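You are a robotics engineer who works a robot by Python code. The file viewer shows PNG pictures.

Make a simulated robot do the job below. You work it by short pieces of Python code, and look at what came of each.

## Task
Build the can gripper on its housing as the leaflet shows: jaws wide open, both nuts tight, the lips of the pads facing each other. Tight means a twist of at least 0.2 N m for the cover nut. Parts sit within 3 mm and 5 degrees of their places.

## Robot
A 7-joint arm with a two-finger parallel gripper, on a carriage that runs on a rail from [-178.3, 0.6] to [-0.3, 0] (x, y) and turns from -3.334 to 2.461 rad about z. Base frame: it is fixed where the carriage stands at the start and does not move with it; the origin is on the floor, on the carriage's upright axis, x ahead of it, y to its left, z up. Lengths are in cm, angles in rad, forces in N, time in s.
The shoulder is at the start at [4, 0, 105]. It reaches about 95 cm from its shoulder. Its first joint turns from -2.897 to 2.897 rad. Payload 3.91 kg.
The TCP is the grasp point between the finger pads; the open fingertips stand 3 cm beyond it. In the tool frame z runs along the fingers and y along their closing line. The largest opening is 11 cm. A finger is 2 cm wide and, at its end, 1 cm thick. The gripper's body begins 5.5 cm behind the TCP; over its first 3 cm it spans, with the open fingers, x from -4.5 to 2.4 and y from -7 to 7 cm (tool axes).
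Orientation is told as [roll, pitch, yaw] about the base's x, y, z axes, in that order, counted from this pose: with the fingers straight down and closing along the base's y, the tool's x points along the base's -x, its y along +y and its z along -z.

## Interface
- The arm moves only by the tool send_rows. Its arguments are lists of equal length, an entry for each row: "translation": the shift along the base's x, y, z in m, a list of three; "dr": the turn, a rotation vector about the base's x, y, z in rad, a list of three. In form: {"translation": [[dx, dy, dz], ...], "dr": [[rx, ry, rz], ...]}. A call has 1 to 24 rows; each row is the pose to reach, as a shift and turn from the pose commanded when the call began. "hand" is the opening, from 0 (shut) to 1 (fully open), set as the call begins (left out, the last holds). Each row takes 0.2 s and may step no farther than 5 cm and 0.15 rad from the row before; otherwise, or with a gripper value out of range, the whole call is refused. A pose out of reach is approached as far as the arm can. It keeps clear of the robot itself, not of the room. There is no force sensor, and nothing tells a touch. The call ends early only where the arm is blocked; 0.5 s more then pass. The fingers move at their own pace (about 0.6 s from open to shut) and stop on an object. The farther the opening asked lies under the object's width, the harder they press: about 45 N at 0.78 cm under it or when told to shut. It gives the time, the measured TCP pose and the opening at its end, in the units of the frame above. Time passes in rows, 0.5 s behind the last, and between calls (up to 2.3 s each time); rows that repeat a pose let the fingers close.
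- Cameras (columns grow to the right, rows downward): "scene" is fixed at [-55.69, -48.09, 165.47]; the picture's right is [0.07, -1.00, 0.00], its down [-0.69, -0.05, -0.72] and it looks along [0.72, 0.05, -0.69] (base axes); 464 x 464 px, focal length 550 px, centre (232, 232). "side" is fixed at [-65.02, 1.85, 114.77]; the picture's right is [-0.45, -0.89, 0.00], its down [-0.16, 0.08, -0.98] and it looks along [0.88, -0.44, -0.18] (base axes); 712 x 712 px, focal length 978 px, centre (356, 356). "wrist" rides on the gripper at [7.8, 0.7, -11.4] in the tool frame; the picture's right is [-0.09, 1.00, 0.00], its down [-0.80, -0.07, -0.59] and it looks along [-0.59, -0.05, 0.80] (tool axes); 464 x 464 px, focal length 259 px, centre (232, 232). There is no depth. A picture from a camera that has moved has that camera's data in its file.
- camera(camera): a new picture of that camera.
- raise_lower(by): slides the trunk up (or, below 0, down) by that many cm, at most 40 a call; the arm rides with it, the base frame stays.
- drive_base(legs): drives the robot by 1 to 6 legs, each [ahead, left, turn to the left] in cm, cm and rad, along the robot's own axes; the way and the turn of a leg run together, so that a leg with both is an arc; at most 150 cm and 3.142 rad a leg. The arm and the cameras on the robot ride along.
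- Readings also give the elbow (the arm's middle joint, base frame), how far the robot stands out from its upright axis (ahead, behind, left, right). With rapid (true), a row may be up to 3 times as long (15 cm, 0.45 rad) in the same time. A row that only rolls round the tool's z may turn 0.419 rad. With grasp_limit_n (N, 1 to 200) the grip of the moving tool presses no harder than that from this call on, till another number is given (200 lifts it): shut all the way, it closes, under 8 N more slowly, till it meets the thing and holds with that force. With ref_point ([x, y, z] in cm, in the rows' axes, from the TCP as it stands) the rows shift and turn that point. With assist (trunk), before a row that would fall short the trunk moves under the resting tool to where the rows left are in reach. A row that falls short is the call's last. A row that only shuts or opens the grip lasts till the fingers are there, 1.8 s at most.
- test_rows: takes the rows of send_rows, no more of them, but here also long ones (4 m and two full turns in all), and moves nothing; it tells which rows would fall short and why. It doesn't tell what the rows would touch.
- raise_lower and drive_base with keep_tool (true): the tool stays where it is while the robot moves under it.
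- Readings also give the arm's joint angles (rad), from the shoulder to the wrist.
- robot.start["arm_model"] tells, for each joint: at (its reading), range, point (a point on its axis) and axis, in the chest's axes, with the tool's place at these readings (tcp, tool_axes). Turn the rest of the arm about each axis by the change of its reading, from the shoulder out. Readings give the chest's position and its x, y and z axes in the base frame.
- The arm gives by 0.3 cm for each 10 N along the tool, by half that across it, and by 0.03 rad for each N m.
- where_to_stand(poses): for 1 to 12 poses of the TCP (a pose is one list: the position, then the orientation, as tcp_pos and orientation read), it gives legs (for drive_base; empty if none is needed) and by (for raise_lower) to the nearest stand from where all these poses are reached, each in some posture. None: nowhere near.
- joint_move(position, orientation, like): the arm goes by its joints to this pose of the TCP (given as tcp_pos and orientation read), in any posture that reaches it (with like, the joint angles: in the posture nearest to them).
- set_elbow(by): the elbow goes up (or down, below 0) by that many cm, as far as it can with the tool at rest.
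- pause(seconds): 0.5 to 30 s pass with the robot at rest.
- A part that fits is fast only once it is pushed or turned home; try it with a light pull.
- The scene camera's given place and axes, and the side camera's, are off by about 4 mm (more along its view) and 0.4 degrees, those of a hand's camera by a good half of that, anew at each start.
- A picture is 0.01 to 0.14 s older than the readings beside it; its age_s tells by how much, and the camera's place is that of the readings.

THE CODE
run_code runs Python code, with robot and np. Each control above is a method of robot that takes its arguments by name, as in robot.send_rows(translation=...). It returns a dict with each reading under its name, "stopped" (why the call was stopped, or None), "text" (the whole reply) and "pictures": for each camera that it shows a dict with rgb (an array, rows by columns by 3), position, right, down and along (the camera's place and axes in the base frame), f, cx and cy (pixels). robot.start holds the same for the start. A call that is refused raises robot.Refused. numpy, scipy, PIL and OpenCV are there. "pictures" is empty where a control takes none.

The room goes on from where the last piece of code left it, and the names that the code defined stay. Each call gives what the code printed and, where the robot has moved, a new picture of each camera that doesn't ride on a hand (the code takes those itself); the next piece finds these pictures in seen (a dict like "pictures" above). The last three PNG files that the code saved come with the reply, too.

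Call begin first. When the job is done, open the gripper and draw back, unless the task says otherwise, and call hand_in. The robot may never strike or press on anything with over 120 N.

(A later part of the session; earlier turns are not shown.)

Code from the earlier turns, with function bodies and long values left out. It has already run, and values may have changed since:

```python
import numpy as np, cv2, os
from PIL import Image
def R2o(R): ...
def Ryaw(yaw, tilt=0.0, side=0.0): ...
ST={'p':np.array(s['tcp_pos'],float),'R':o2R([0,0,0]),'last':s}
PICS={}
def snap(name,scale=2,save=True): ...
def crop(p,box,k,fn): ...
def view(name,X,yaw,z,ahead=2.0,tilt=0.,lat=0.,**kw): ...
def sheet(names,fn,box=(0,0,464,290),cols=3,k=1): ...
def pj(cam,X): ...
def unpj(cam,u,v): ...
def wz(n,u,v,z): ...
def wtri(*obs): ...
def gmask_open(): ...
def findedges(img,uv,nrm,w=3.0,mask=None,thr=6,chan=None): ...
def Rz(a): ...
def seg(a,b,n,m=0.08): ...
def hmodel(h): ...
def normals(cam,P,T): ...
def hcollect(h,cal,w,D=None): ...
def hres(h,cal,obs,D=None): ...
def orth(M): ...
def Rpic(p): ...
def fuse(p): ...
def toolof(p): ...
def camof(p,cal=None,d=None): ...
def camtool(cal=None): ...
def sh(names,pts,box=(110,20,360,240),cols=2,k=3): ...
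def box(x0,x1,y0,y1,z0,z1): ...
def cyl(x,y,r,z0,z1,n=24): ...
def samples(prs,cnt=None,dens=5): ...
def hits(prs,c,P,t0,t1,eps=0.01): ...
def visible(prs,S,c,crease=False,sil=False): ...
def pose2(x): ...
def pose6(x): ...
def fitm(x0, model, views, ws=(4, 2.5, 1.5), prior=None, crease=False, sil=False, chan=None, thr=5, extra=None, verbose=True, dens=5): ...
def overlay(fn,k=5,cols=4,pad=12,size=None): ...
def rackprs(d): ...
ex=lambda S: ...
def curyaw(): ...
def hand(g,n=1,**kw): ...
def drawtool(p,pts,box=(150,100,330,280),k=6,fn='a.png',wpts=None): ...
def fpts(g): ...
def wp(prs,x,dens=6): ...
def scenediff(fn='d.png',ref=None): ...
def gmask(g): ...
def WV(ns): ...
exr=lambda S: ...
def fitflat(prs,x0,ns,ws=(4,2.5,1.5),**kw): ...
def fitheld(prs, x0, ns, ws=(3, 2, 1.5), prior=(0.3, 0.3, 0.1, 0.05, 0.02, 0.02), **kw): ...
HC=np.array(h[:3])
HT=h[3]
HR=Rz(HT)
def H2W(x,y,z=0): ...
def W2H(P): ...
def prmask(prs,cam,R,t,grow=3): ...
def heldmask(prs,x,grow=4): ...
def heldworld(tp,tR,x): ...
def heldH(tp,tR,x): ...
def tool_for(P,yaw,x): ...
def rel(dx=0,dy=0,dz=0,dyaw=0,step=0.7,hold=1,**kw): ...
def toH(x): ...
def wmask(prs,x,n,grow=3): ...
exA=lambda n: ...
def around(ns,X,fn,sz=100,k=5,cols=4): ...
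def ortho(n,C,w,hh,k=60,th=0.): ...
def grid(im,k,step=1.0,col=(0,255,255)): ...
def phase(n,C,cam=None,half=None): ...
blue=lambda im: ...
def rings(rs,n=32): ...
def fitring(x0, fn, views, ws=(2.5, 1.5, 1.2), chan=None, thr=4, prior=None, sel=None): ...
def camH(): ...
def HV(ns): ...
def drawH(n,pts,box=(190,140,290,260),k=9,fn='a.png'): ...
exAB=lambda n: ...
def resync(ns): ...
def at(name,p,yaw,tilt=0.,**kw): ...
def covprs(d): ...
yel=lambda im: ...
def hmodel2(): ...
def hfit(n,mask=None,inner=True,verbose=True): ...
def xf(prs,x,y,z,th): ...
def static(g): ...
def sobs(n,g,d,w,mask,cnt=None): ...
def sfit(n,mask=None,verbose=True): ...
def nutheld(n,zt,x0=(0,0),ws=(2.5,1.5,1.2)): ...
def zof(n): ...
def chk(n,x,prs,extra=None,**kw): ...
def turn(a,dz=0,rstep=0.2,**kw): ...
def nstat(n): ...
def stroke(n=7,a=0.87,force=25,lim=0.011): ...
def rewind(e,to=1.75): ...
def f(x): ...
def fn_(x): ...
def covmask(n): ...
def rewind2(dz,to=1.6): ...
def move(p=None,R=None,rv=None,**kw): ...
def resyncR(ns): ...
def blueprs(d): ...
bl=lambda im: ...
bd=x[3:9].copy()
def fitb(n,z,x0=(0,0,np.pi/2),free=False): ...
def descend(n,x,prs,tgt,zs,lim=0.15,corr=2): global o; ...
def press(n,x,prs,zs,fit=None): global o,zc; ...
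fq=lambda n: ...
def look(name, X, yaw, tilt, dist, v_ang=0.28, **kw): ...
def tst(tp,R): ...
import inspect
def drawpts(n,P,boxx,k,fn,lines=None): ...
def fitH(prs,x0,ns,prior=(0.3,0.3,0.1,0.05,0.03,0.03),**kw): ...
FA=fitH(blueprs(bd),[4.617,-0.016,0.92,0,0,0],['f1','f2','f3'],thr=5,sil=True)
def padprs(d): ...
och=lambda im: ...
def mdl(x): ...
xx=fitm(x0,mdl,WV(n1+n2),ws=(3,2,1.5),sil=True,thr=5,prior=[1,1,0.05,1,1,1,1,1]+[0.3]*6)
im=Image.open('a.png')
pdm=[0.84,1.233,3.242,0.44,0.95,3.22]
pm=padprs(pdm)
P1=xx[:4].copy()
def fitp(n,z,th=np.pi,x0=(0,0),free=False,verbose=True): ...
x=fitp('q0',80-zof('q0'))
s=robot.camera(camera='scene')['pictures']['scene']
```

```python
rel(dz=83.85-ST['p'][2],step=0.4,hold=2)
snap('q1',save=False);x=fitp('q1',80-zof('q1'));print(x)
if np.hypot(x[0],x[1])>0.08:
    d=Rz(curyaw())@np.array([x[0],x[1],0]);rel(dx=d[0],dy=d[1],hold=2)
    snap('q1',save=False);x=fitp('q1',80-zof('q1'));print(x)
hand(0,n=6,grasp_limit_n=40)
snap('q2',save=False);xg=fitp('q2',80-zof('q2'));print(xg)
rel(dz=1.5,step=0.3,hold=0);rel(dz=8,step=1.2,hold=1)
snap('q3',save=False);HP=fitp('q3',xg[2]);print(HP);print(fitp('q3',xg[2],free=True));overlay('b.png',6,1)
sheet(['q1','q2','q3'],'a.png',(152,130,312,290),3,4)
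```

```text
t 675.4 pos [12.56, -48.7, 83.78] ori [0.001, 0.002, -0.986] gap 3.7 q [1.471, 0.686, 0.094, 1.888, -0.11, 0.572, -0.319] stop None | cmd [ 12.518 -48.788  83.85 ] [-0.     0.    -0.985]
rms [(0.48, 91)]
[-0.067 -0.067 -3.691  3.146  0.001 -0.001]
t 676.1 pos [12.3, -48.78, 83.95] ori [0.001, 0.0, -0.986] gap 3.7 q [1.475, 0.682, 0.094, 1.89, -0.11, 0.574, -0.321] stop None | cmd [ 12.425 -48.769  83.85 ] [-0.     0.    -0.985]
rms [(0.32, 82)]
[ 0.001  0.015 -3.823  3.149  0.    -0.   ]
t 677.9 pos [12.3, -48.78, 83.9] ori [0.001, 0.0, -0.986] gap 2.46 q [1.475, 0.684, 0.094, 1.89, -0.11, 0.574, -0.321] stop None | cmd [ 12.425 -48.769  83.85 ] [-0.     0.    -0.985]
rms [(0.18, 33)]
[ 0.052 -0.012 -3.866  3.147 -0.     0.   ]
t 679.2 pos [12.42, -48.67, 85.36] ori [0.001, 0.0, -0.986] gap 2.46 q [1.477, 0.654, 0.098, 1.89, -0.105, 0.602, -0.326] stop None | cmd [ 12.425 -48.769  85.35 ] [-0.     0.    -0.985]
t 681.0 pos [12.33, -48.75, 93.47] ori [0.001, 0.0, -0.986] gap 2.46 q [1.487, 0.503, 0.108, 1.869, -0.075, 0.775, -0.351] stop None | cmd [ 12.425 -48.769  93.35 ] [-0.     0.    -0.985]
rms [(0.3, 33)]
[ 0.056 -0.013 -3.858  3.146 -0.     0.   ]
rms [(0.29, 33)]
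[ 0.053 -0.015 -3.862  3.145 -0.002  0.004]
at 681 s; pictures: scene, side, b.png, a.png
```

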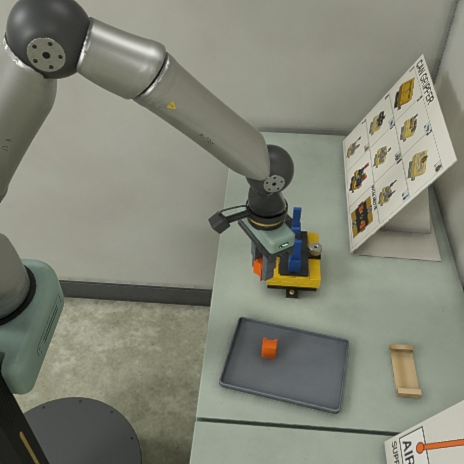

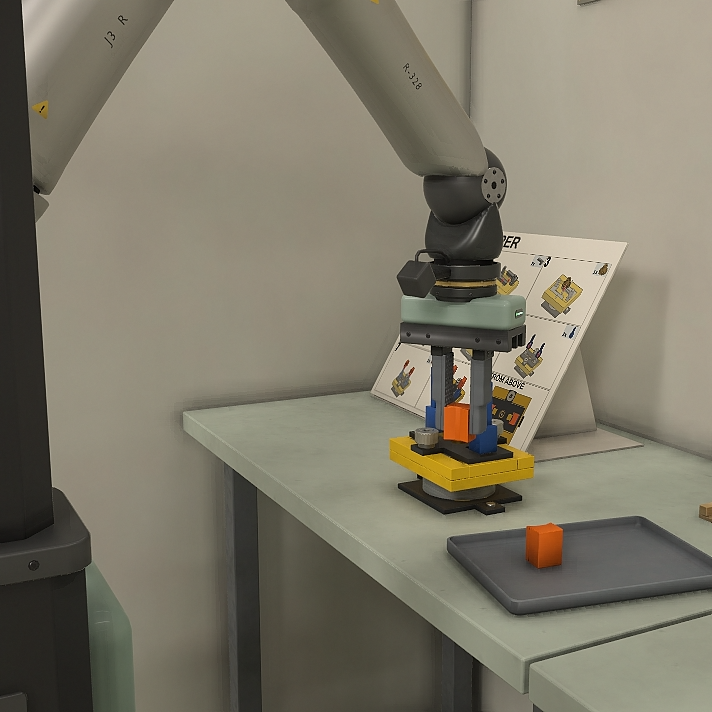

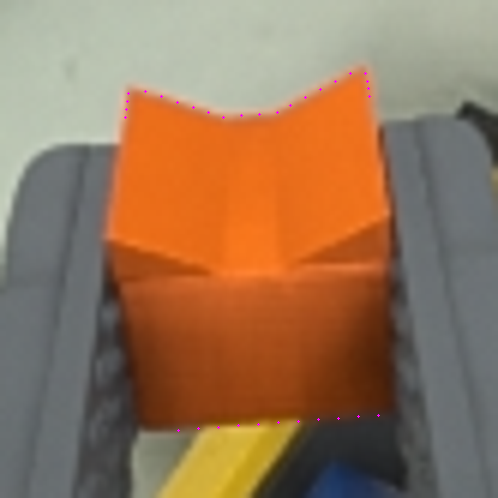

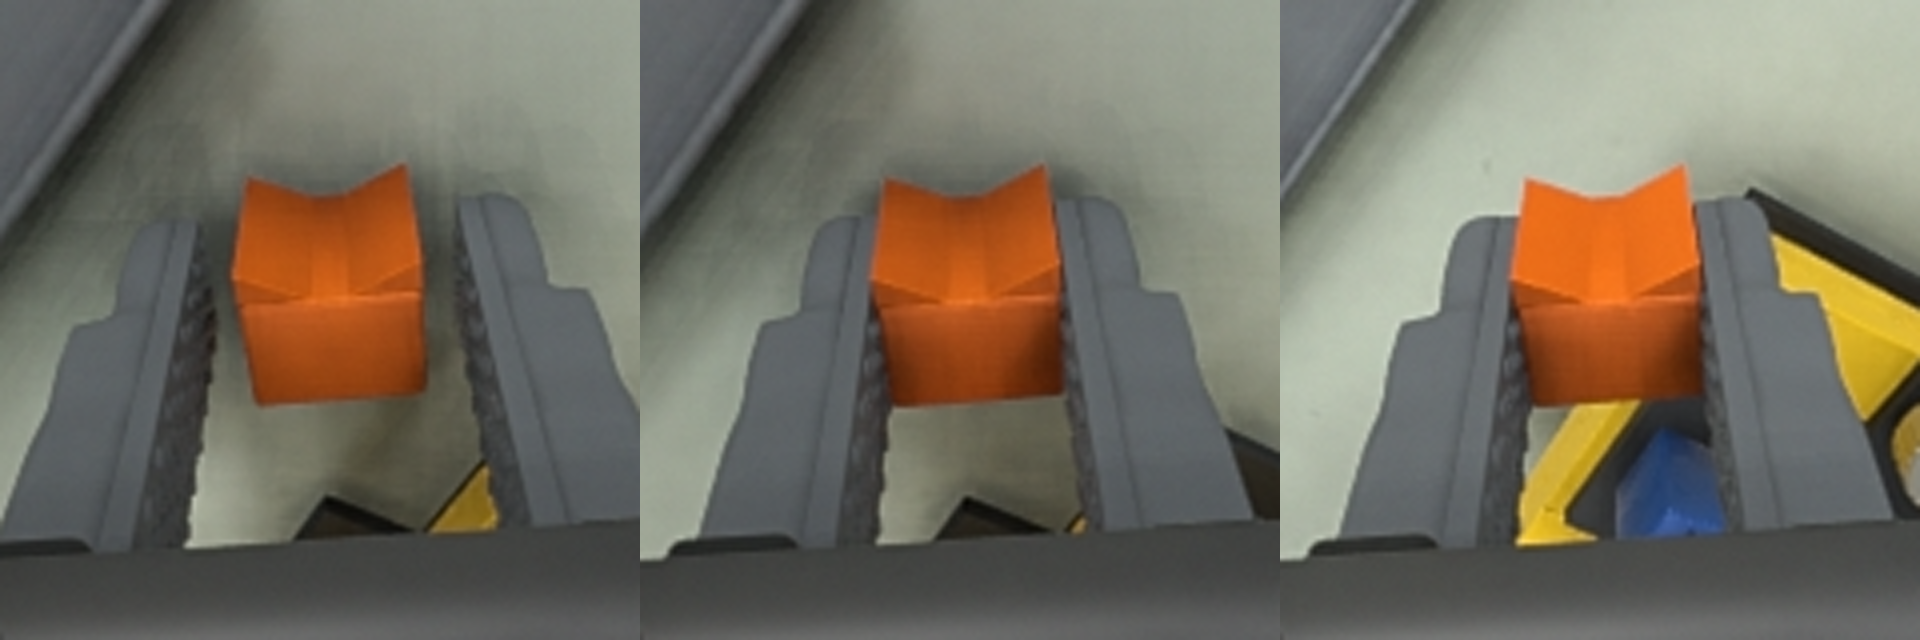

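```python
HP=np.array([0.048,-0.013,-3.845,np.pi+0.003,0,0])
tp,tR=tool_for(H2W(4.64,-0.06,11.3),HT+np.pi,HP);print(tp,R2o(tR))
move(np.array([12.4,-48.8,101.5]),ST['R'],step=1.5,hold=0)
move(np.array([tp[0],tp[1],101.5]),tR,step=1.5,rstep=0.1,hold=1)
move(tp,tR,step=0.5,hold=2)
o=chk('r0',HP,pm)
crop(PICS['r0'],(112,40,352,280),4,'a.png')
```

```text
[ 26.805 -54.89  100.438] [ 0.     0.    -0.008]
t 682.6 pos [12.46, -48.76, 101.6] ori [0.001, 0.0, -0.986] gap 2.46 q [1.515, 0.384, 0.145, 1.792, -0.066, 0.97, -0.358] stop None | cmd [ 12.4 -48.8 101.5] [-0.     0.    -0.985]
t 685.4 pos [26.83, -54.98, 101.56] ori [-0.001, -0.002, -0.008] gap 2.46 q [1.395, 0.648, 0.34, 1.389, -0.222, 1.141, -1.018] stop None | cmd [ 26.805 -54.89  101.5  ] [ 0.     0.    -0.008]
t 686.5 pos [26.66, -54.77, 100.3] ori [-0.001, -0.002, -0.01] gap 2.46 q [1.395, 0.656, 0.337, 1.405, -0.223, 1.117, -1.016] stop None | cmd [ 26.805 -54.89  100.438] [ 0.     0.    -0.008]
sfit n 141 rms 0.47 tool in H [ 4.605  0.002 15.155] ori [-0.001 -0.002 -0.002] true-cmd [0.013 0.048 0.01 ]
  held in H [ 4.66  -0.014 11.31   0.001  0.002 -3.141]
at 687 s; pictures: scene, side, a.png
```

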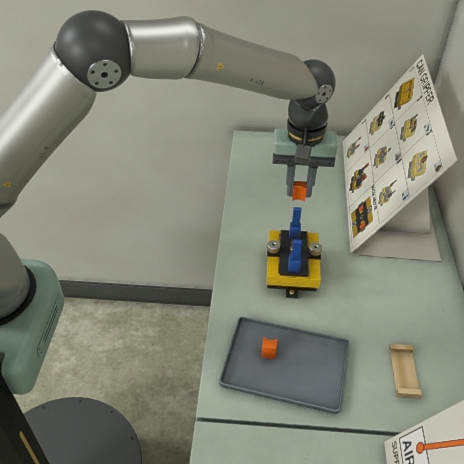

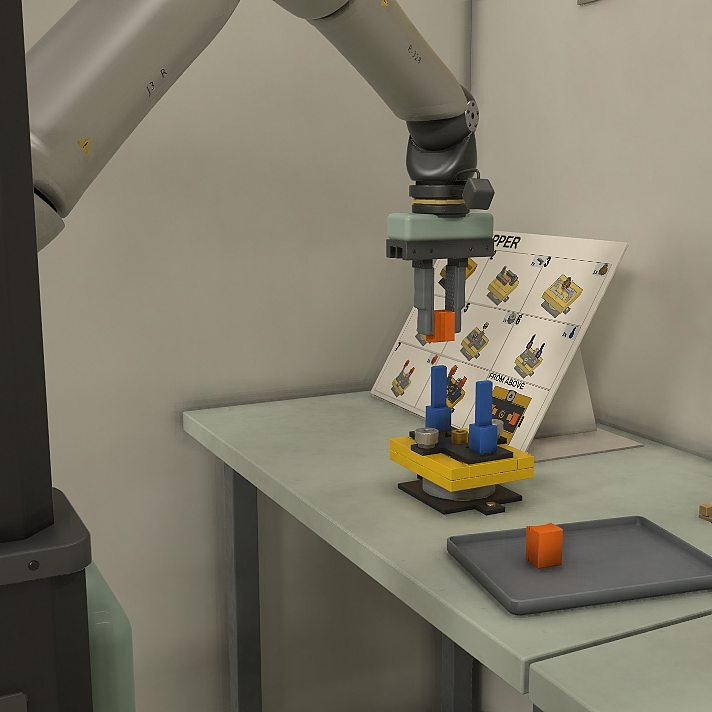

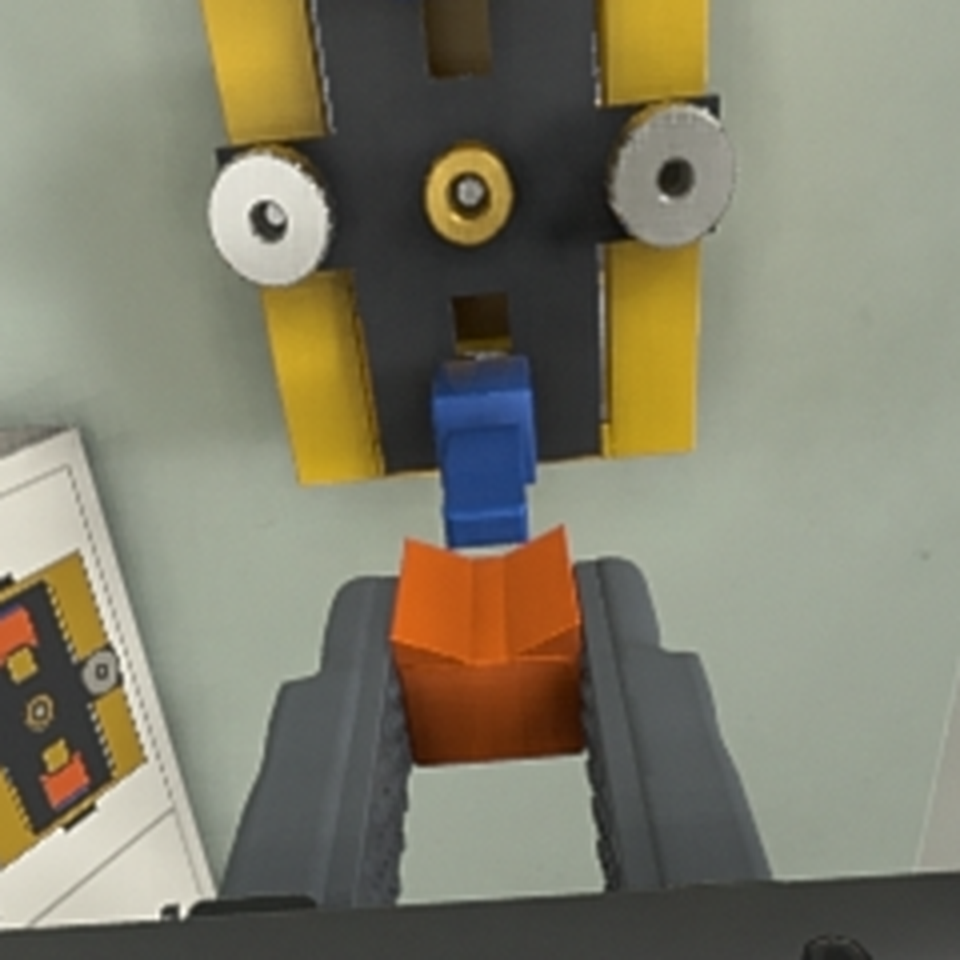

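```python
def fitH(prs,x0,ns,prior=(0.3,0.3,0.1,0.05,0.03,0.03),mask=None,**kw):
    def mdl(x):
        R,t=pose6(x);return prs,[(HR@R,HR@t+HC)]*len(ns)
    V=[(PICS[n]['rgb'],camof(PICS[n],None,PICS[n].get('d')),gmask(PICS[n]['gap'])|(mask if mask is not None else False)) for n in ns]
    return fitm(x0,mdl,V,ws=(3,2,1.5),prior=prior,**kw)
FA2=fitH(blueprs(bd),[4.64,-0.06,0.91,0,0,0],['r0'],prior=(0.3,0.3,0.01,0.02,0.01,0.01),mask=heldmask(pm,HP,2),thr=5,sil=True);print(FA2);overlay('a.png',8,1)
def top(F): R,t=pose6(F);return t+R@np.array([0,0,bd[5]])
print(top(FA2),top(FA))
```

```text
rms [(0.56, 89)]
[ 4.593 -0.052  0.911 -0.007  0.006  0.005]
[ 4.627 -0.098  8.29 ] [ 4.636 -0.069  8.286]
at 687 s; pictures: a.png
```

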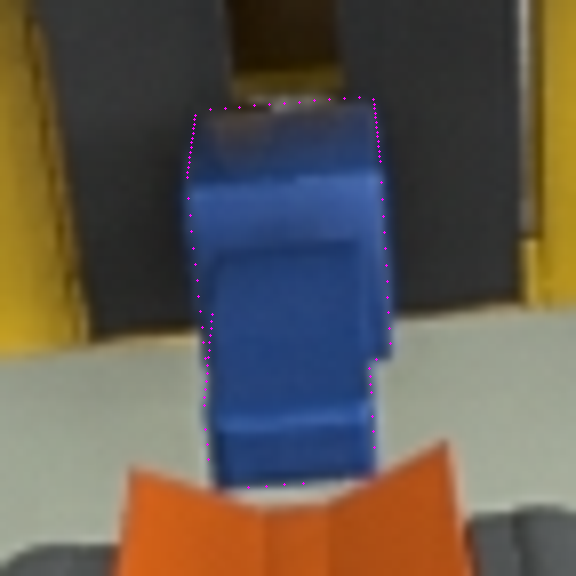

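```python
TA=np.array([4.632,-0.075])
rel(dx=TA[0]-o[0],dy=TA[1]-o[1],dz=8.9-o[2],step=0.4,hold=2)
o=chk('r1',HP,pm)
fqp=lambda n:fitheld(pm,HP,[n],thr=5,sil=True,ws=(3,2,1.5),prior=(0.03,0.3,0.3,0.05,0.002,0.002),verbose=False)
print(fqp('r1'))
zc=descend('r1',HP,pm,TA,[8.65,8.5,8.4,8.2,8.0,7.7,7.4],corr=3)
print(fqp('r1'))
crop(PICS['r1'],(132,90,332,290),4,'a.png')
```

```text
t 688.4 pos [26.74, -54.94, 97.96] ori [-0.001, -0.002, -0.01] gap 2.46 q [1.407, 0.686, 0.353, 1.431, -0.251, 1.068, -0.997] stop None | cmd [ 26.776 -54.952  98.028] [ 0.     0.    -0.008]
sfit n 141 rms 0.47 tool in H [ 4.609  0.015 12.767] ori [-0.    -0.003 -0.003] true-cmd [0.045 0.123 0.031]
  held in H [4.667 0.001 8.922 0.    0.003 3.141]
[ 0.034 -0.021 -3.854  3.142 -0.     0.   ]
zc 8.65 [ 4.689 -0.052  8.624  0.     0.002 -3.141] true-cmd [0.099 0.132 0.006] None
zc 8.50 [ 4.575 -0.056  8.521  0.001  0.002  3.141] true-cmd [0.029 0.15  0.053] None
zc 8.40 [ 4.68  -0.055  8.38   0.     0.002  3.142] true-cmd [0.088 0.162 0.011] None
zc 8.20 [ 4.626 -0.05   8.218  0.     0.002  3.141] true-cmd [0.034 0.166 0.049] None
zc 8.00 [ 4.643 -0.137  8.031 -0.001  0.002  3.141] true-cmd [0.049 0.076 0.062] None
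zc 7.70 [ 4.644 -0.119  7.726  0.001  0.002  3.141] true-cmd [0.053 0.101 0.058] None
zc 7.40 [ 4.648 -0.124  7.45   0.001  0.002  3.141] true-cmd [0.057 0.095 0.081] None
[ 0.015 -0.016 -3.834  3.148 -0.     0.   ]
at 693 s; pictures: scene, side, a.png
```

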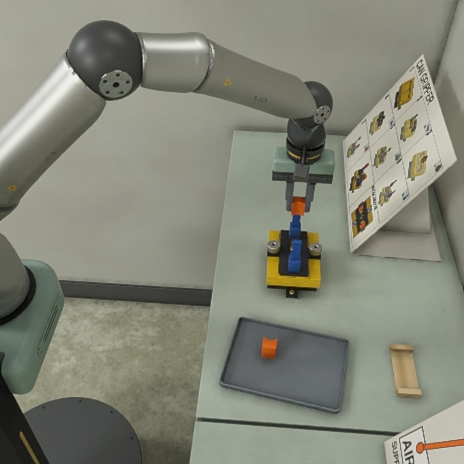

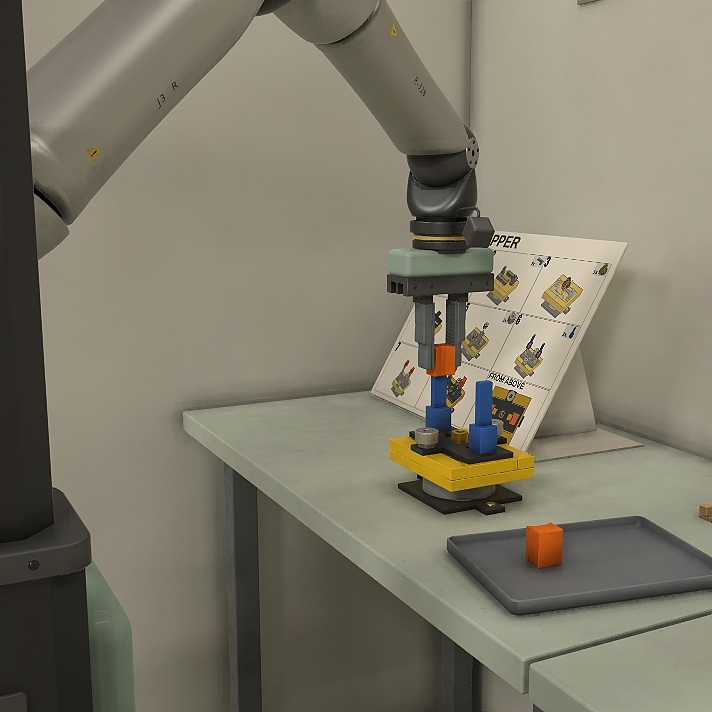

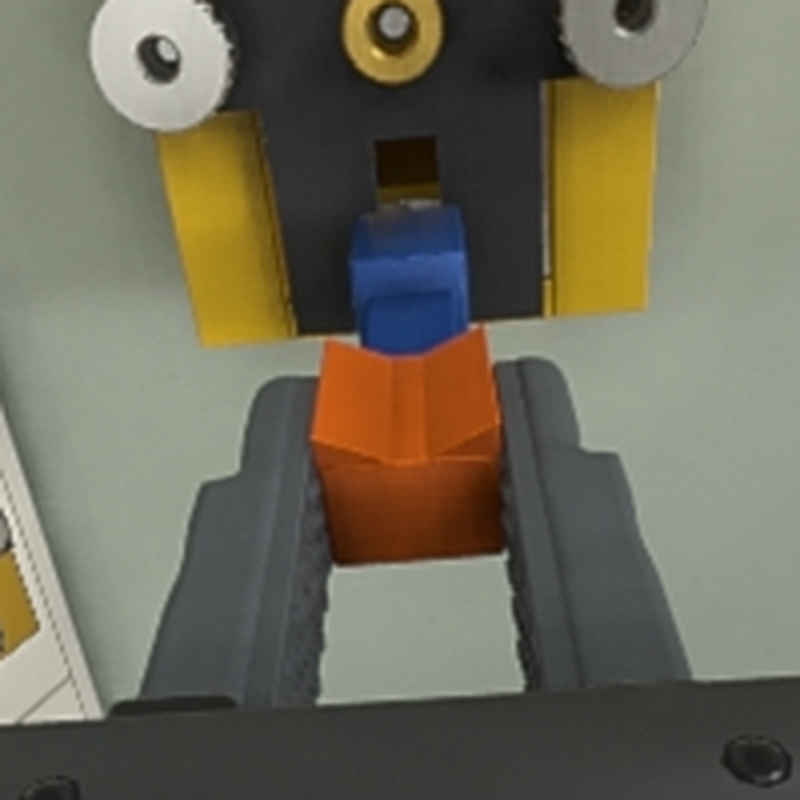

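```python
o[2]=zc
zc=descend('r1',HP,pm,TA,[7.1,6.8,6.5,6.25,6.0,5.8,5.6,5.45,5.3,5.15,5.0],corr=0,lim=0.19)
print(fqp('r1'))
crop(PICS['r1'],(132,90,332,290),4,'a.png')
```

```text
zc 7.10 [ 4.645 -0.13   7.091  0.001  0.002  3.14 ] true-cmd [0.053 0.089 0.022] None
zc 6.80 [ 4.648 -0.126  6.839  0.001  0.002  3.141] true-cmd [0.056 0.091 0.071] None
zc 6.50 [ 4.649 -0.111  6.536  0.001  0.001  3.14 ] true-cmd [0.061 0.108 0.068] None
zc 6.25 [ 4.645 -0.109  6.293  0.     0.002  3.141] true-cmd [0.052 0.107 0.075] None
zc 6.00 [ 4.646 -0.1    6.015  0.001  0.002  3.141] true-cmd [0.055 0.12  0.046] None
zc 5.80 [ 4.637 -0.112  5.813  0.001  0.003  3.141] true-cmd [0.043 0.109 0.044] None
zc 5.60 [ 4.643 -0.114  5.6    0.     0.002  3.141] true-cmd [0.053 0.103 0.032] None
zc 5.45 [ 4.65  -0.108  5.454  0.001  0.002  3.141] true-cmd [0.061 0.112 0.036] None
zc 5.30 [ 4.647 -0.109  5.46   0.002  0.001  3.14 ] true-cmd [0.059 0.114 0.192] None
zc 5.15 [ 4.645 -0.119  5.435  0.003  0.003  3.141] true-cmd [0.05  0.107 0.317] None
resists
[-0.007  0.004 -3.798  3.146 -0.     0.   ]
at 699 s; pictures: scene, side, a.png
```

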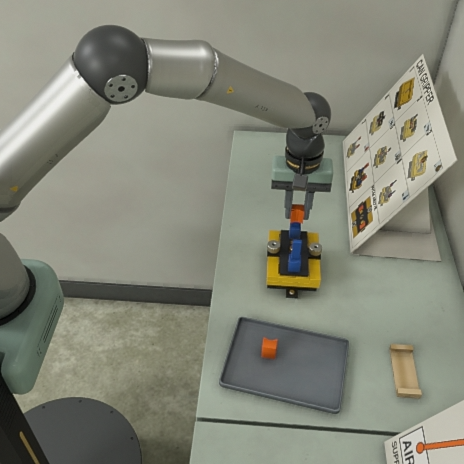

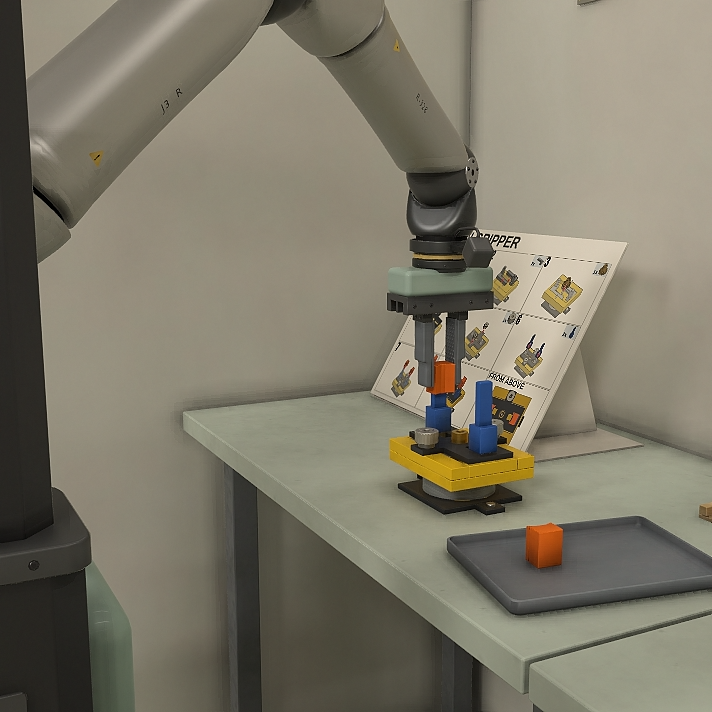

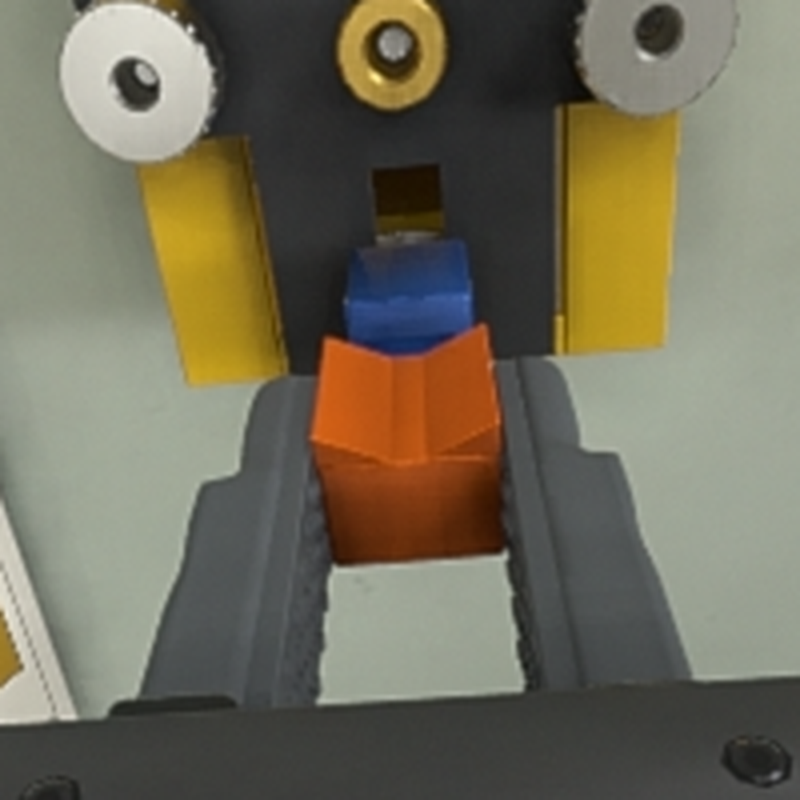

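```python
press('r1',HP,pm,[4.95,4.8],fqp)
print('pull');press('r1',HP,pm,[5.15,5.4,5.5,5.56,5.61],fqp)
print('back');press('r1',HP,pm,[5.3,5.41],fqp)
```

```text
zc 4.95 [ 4.646 -0.138  5.435  0.002  0.004  3.141] true-cmd [0.048 0.087 0.517] None [-0.007  0.004 -3.798  3.146]
!! off by [ 0.052 -0.074  0.564] []
zc 4.80 [ 4.648 -0.139  5.435  0.002  0.004  3.141] true-cmd [0.05  0.085 0.666] None [-0.009  0.005 -3.796  3.147]
pull
zc 5.15 [ 4.652 -0.133  5.445  0.001  0.002  3.14 ] true-cmd [0.06  0.088 0.327] None [-0.007  0.005 -3.797  3.146]
zc 5.40 [ 4.643 -0.119  5.466  0.001  0.002  3.14 ] true-cmd [0.052 0.101 0.098] None [-0.008  0.005 -3.797  3.146]
zc 5.50 [ 4.64  -0.105  5.469  0.001  0.002  3.14 ] true-cmd [0.049 0.114 0.   ] None [-0.008  0.004 -3.798  3.146]
zc 5.56 [ 4.633 -0.095  5.555  0.001  0.002  3.141] true-cmd [0.042 0.126 0.026] None [-0.007  0.004 -3.798  3.146]
zc 5.61 [ 4.64  -0.111  5.566  0.001  0.002  3.141] true-cmd [ 0.049  0.111 -0.013] None [-0.008  0.005 -3.798  3.147]
back
zc 5.30 [ 4.647 -0.124  5.448  0.001  0.002  3.14 ] true-cmd [0.055 0.096 0.179] None [-0.008  0.005 -3.798  3.146]
zc 5.41 [ 4.644 -0.12   5.461  0.001  0.002  3.14 ] true-cmd [0.053 0.101 0.082] None [-0.008  0.005 -3.797  3.146]
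at 705 s; pictures: scene, side
```

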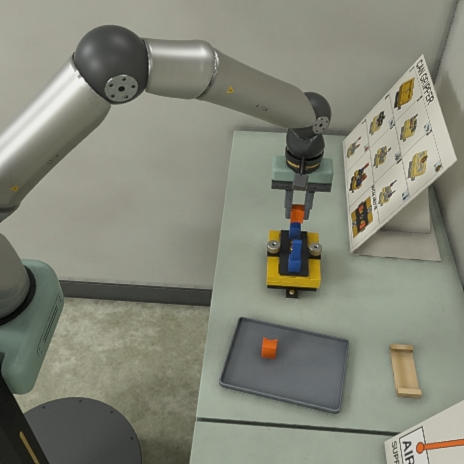

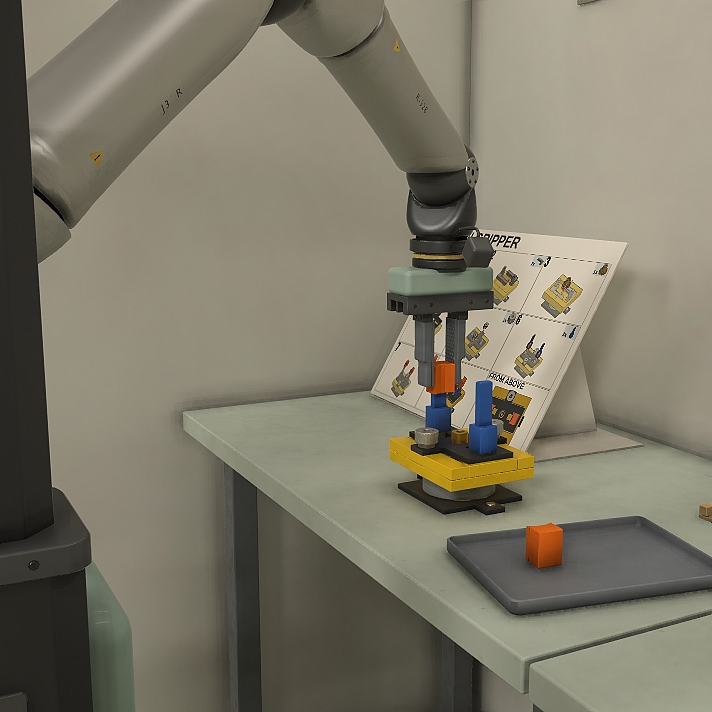

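```python
press('r1',HP,pm,[5.55,5.62,5.66,5.70],fqp)
print('back');press('r1',HP,pm,[5.3,5.42],fqp)
```

```text
zc 5.55 [ 4.64  -0.11   5.538  0.     0.002  3.141] true-cmd [0.05  0.107 0.019] None [-0.009  0.005 -3.797  3.146]
zc 5.62 [ 4.642 -0.115  5.649  0.     0.002  3.141] true-cmd [0.051 0.103 0.06 ] None [-0.008  0.005 -3.797  3.147]
zc 5.66 [ 4.642 -0.118  5.658  0.     0.002  3.141] true-cmd [0.051 0.1   0.03 ] None [-0.009  0.005 -3.797  3.147]
zc 5.70 [ 4.643 -0.117  5.658  0.     0.002  3.141] true-cmd [ 0.052  0.101 -0.011] None [-0.009  0.005 -3.795  3.147]
back
zc 5.30 [ 4.641 -0.122  5.469  0.001  0.002  3.14 ] true-cmd [0.049 0.096 0.201] None [-0.009  0.005 -3.796  3.146]
zc 5.42 [ 4.642 -0.121  5.463  0.     0.002  3.14 ] true-cmd [0.05  0.096 0.075] None [-0.007  0.005 -3.798  3.146]
at 709 s; pictures: scene, side
```

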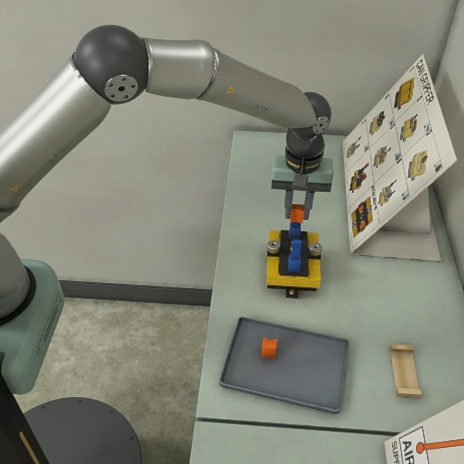

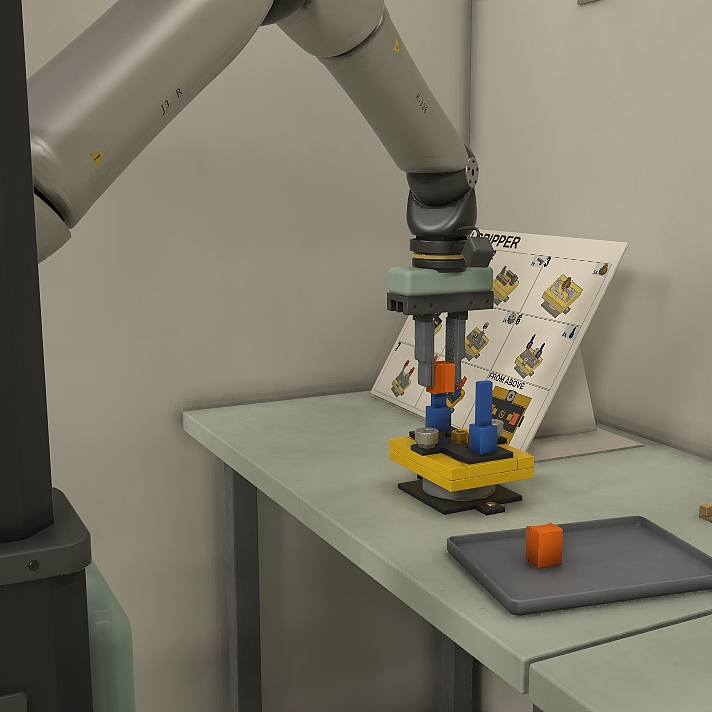

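```python
def sidepic(): return robot.camera(camera='side')['pictures']['side']['rgb']
S0=sidepic()
press('r1',HP,pm,[5.62,5.72,5.78],fqp)
S1=sidepic()
bx=(410,350,470,440)
d=np.clip(128+2*(S1.astype(int)-S0.astype(int)),0,255).astype(np.uint8)
Image.fromarray(np.hstack([np.array(Image.fromarray(s).crop(bx).resize((600,900),Image.BICUBIC)) for s in(S0,S1,d)])).save('a.png')
```

```text
zc 5.62 [ 4.638 -0.113  5.58   0.     0.002  3.141] true-cmd [ 0.047  0.104 -0.009] None [-0.008  0.005 -3.797  3.147]
zc 5.72 [ 4.637 -0.102  5.685  0.001  0.002  3.141] true-cmd [ 0.045  0.118 -0.004] None [-0.007  0.005 -3.799  3.146]
zc 5.78 [ 4.649 -0.11   5.765  0.001  0.002  3.141] true-cmd [0.058 0.108 0.017] None [-0.007  0.004 -3.799  3.146]
at 711 s; pictures: scene, side, a.png
```

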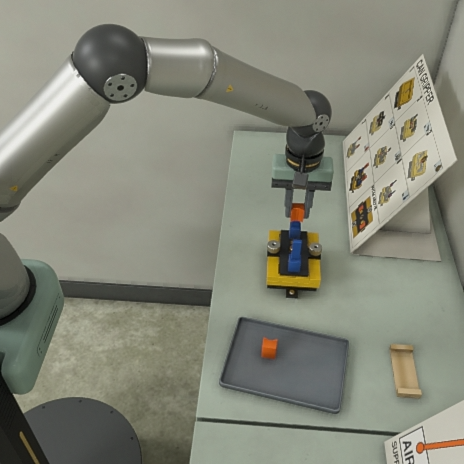

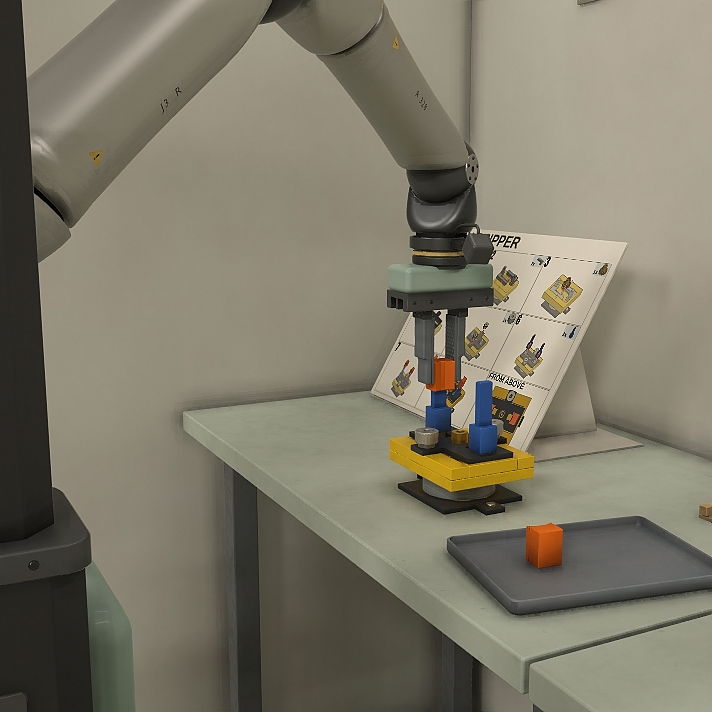

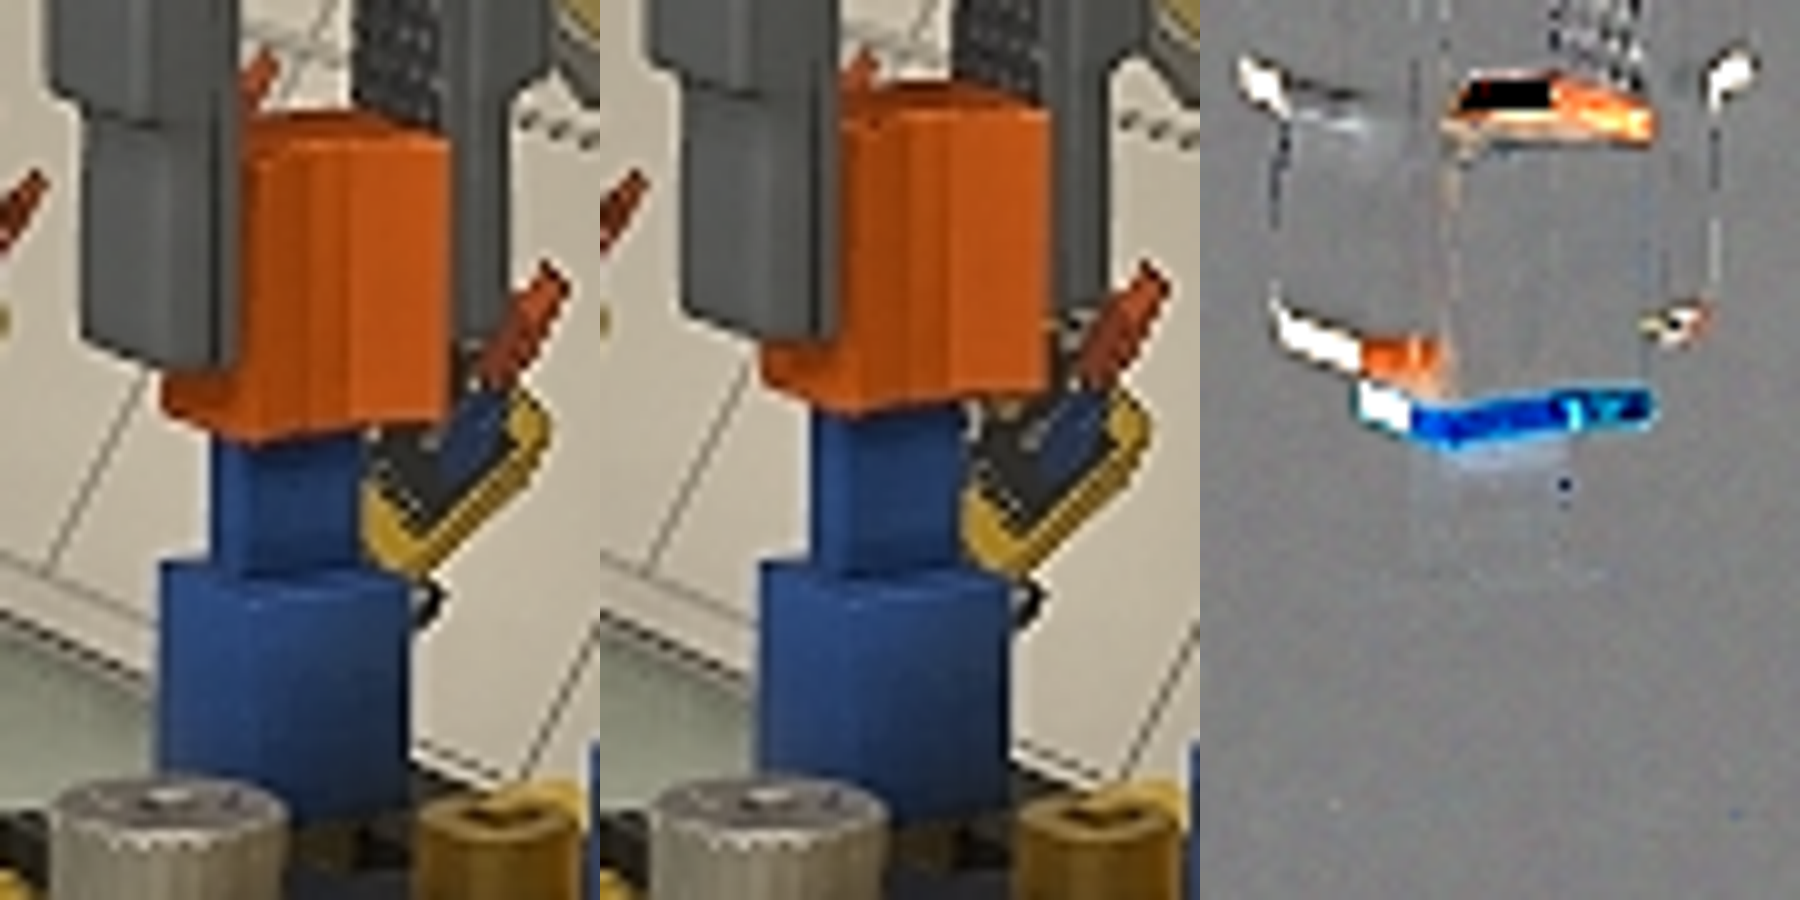

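```python
print(list(PICS.keys())[:60])
import os;print(os.getcwd(),os.listdir('.')[:80])
```

```text
['o1', 'L0', 'L2', 'L3', 'L9', 'L8', 'h0', 'h1', 'h2', 'c0', 'c1', 'c2', 'c3', 'c4', 'c5', 'c6', 'c7', 'c8', 'c9', 'c10', 'ra0', 'ra1', 'ra2', 'ra3', 'rb0', 'rb1', 'rb2', 'rb3', 'ga0', 'ga1', 't0', 't1', 't2', 'ga2', 'ga3', 'ga4', 'ga5', 'pa0', 'pa1', 'pa2', 'pa3', 'sa0', 'sa1', 'gb0', 'gb1', 'gb2', 'gb3', 'pb0', 'pb1', 'pb2', 'pb3', 'pb4', 'pb5', 'pb6', 'sb0', 'sb1', 'pi0', 'pi1', 'pi2', 'pi3']
/workdir/runs/start0 ['now.json', '.link', '.new', 'A.png', 'a.png', '.mark', 'h0.png', 'B.png', 'c.png', 'p.png', 'w.png', '.shown', 'n.png', 'o1.png', 'd.png', 'printed.txt', 'pics', 'L0.png', 'm.png', 'b.png']
at 711 s; pictures: none, as the robot has not moved
```

```python
sheet(['L0','L2','L3','L9','L8'],'a.png',(0,0,464,464),3,1.3)
```

```text
at 711 s; pictures: a.png
```

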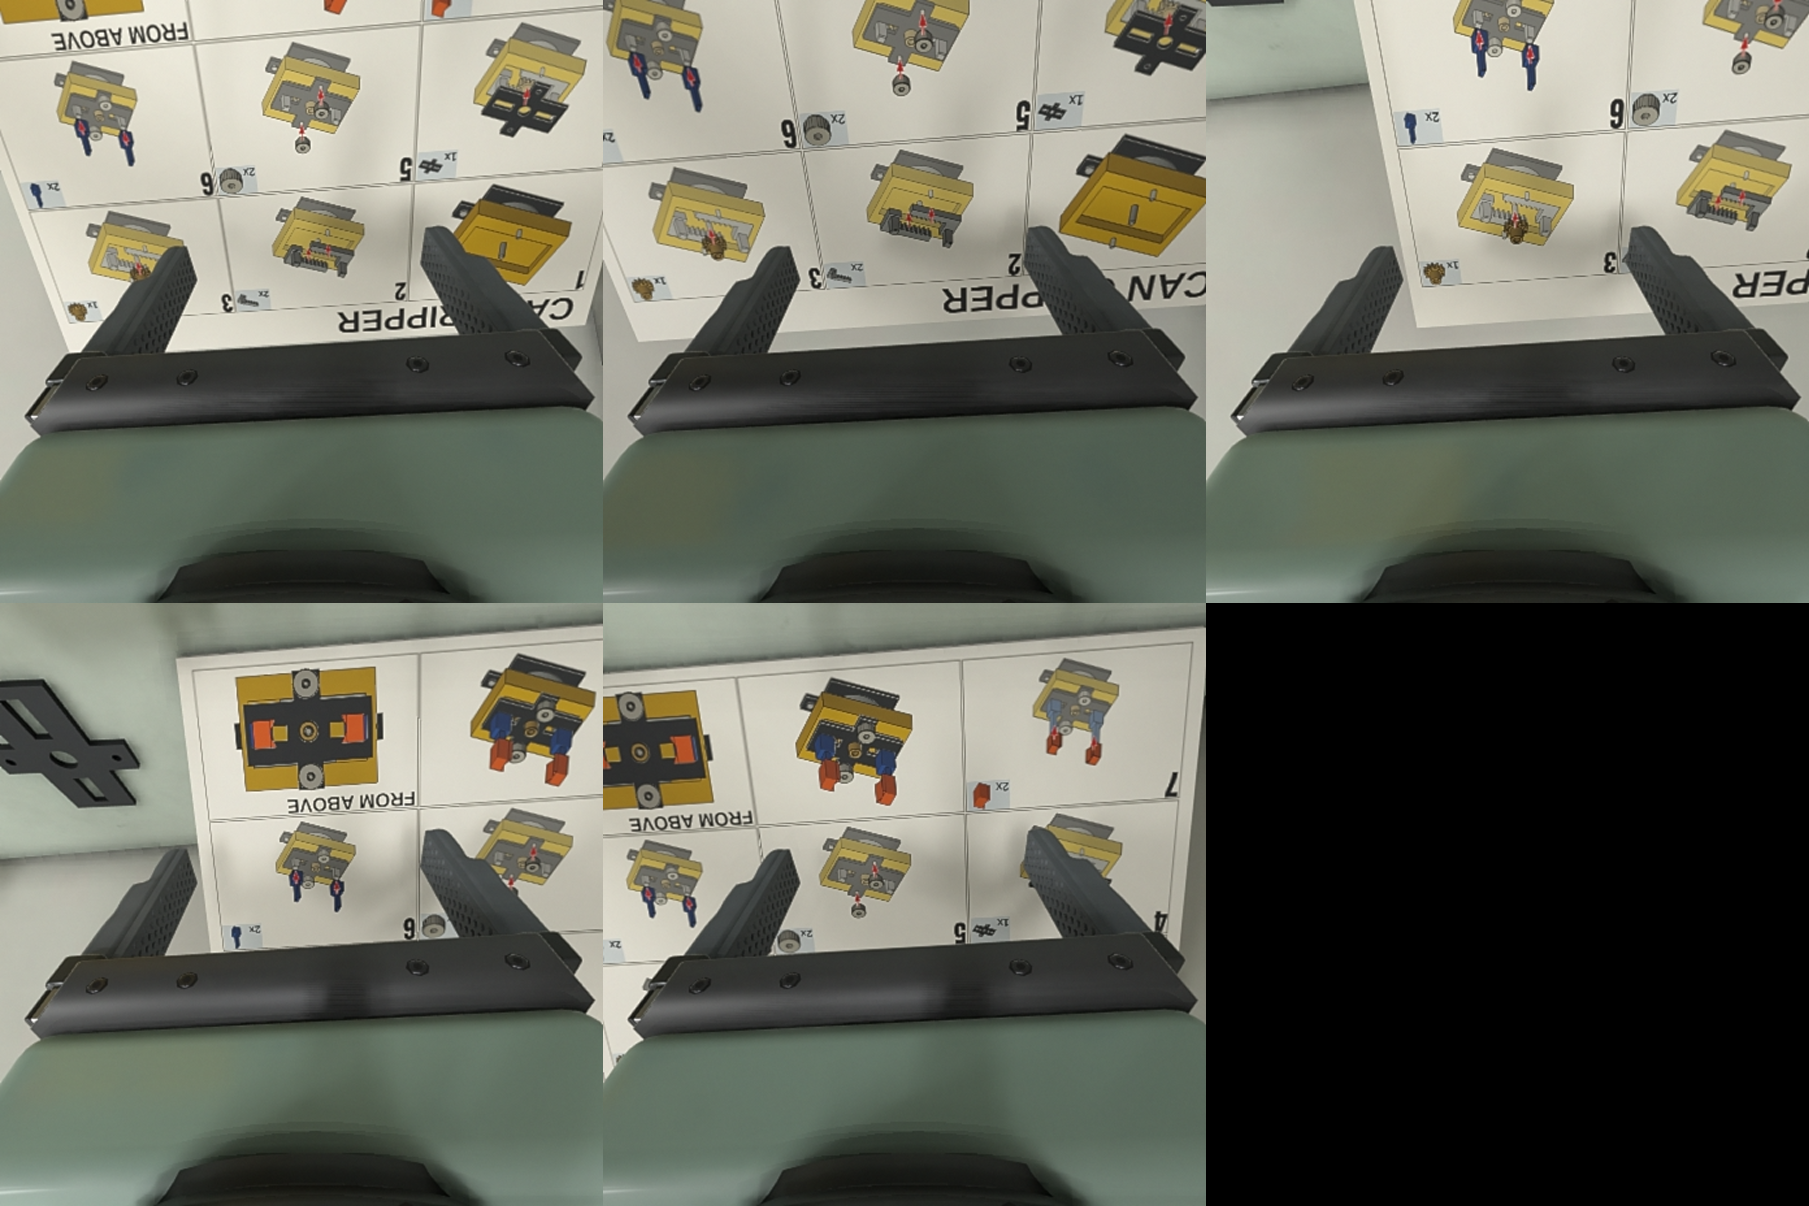

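```python
rel(dz=8.75-zc,step=0.3,hold=3)
o=chk('r1',HP,pm)
FA3=fitH(blueprs(bd),[4.63,-0.06,0.91,0,0,0],['r1'],prior=(0.3,0.3,0.01,0.02,0.01,0.01),mask=heldmask(pm,HP,2),thr=5,sil=True);print(FA3,top(FA3))
zc=descend('r1',HP,pm,np.array([4.64,-0.09]),[8.55,8.4,8.0,7.2,6.4,5.9,5.7,5.55,5.4,5.25],corr=2,lim=0.19)
S0=sidepic()
press('r1',HP,pm,[5.4,5.48,5.54,5.6,5.66],fqp)
S1=sidepic()
d=np.clip(128+3*(S1.astype(int)-S0.astype(int)),0,255).astype(np.uint8)
Image.fromarray(np.hstack([np.array(Image.fromarray(s).crop(bx).resize((600,900),Image.BICUBIC)) for s in(S0,S1,d)])).save('a.png')
```

```text
t 713.5 pos [26.73, -54.96, 97.91] ori [-0.001, -0.002, -0.01] gap 2.46 q [1.4, 0.688, 0.34, 1.429, -0.243, 1.065, -1.004] stop None | cmd [ 26.748 -55.046  97.856] [ 0.     0.    -0.008]
sfit n 140 rms 0.45 tool in H [ 4.61  -0.07  12.608] ori [-0.001 -0.002 -0.003] true-cmd [0.074 0.133 0.045]
  held in H [ 4.668 -0.086  8.763  0.001  0.002  3.141]
rms [(0.66, 71)]
[ 4.521 -0.029  0.911 -0.017  0.016 -0.001] [ 4.516 -0.144  8.289]
zc 8.55 [ 4.656 -0.083  8.529  0.     0.003  3.141] true-cmd [0.084 0.136 0.024] None
zc 8.40 [ 4.67  -0.079  8.397  0.001  0.002  3.141] true-cmd [0.112 0.149 0.041] None
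zc 8.00 [ 4.589 -0.12   7.945  0.     0.002  3.14 ] true-cmd [ 0.034  0.106 -0.01 ] None
zc 7.20 [ 4.603 -0.147  7.221 -0.     0.002  3.14 ] true-cmd [0.048 0.076 0.066] None
zc 6.40 [ 4.599 -0.125  6.295 -0.     0.002  3.141] true-cmd [ 0.042  0.099 -0.061] None
zc 5.90 [ 4.594 -0.126  5.853 -0.     0.002  3.141] true-cmd [ 0.036  0.097 -0.002] None
zc 5.70 [ 4.599 -0.116  5.641  0.001  0.002 -3.142] true-cmd [ 0.044  0.11  -0.015] None
zc 5.55 [ 4.588 -0.122  5.531  0.001  0.002  3.14 ] true-cmd [0.031 0.105 0.025] None
zc 5.40 [ 4.59  -0.116  5.47   0.001  0.002  3.14 ] true-cmd [0.033 0.113 0.114] None
zc 5.25 [ 4.592 -0.124  5.449  0.002  0.002  3.141] true-cmd [0.034 0.107 0.243] None
resists
zc 5.40 [ 4.587 -0.118  5.465  0.001  0.002  3.14 ] true-cmd [0.03  0.111 0.11 ] None [-0.007  0.004 -3.799  3.145]
zc 5.48 [ 4.583 -0.129  5.466 -0.001  0.002  3.14 ] true-cmd [0.026 0.094 0.03 ] None [-0.007  0.004 -3.799  3.145]
zc 5.54 [ 4.583 -0.118  5.547  0.001  0.002  3.14 ] true-cmd [0.028 0.109 0.052] None [-0.008  0.004 -3.798  3.145]
zc 5.60 [ 4.583 -0.116  5.573  0.001  0.002  3.14 ] true-cmd [0.028 0.112 0.018] None [-0.006  0.004 -3.801  3.146]
zc 5.66 [ 4.593 -0.121  5.638  0.     0.002  3.141] true-cmd [0.037 0.105 0.023] None [-0.009  0.004 -3.797  3.146]
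at 724 s; pictures: scene, side, a.png
```

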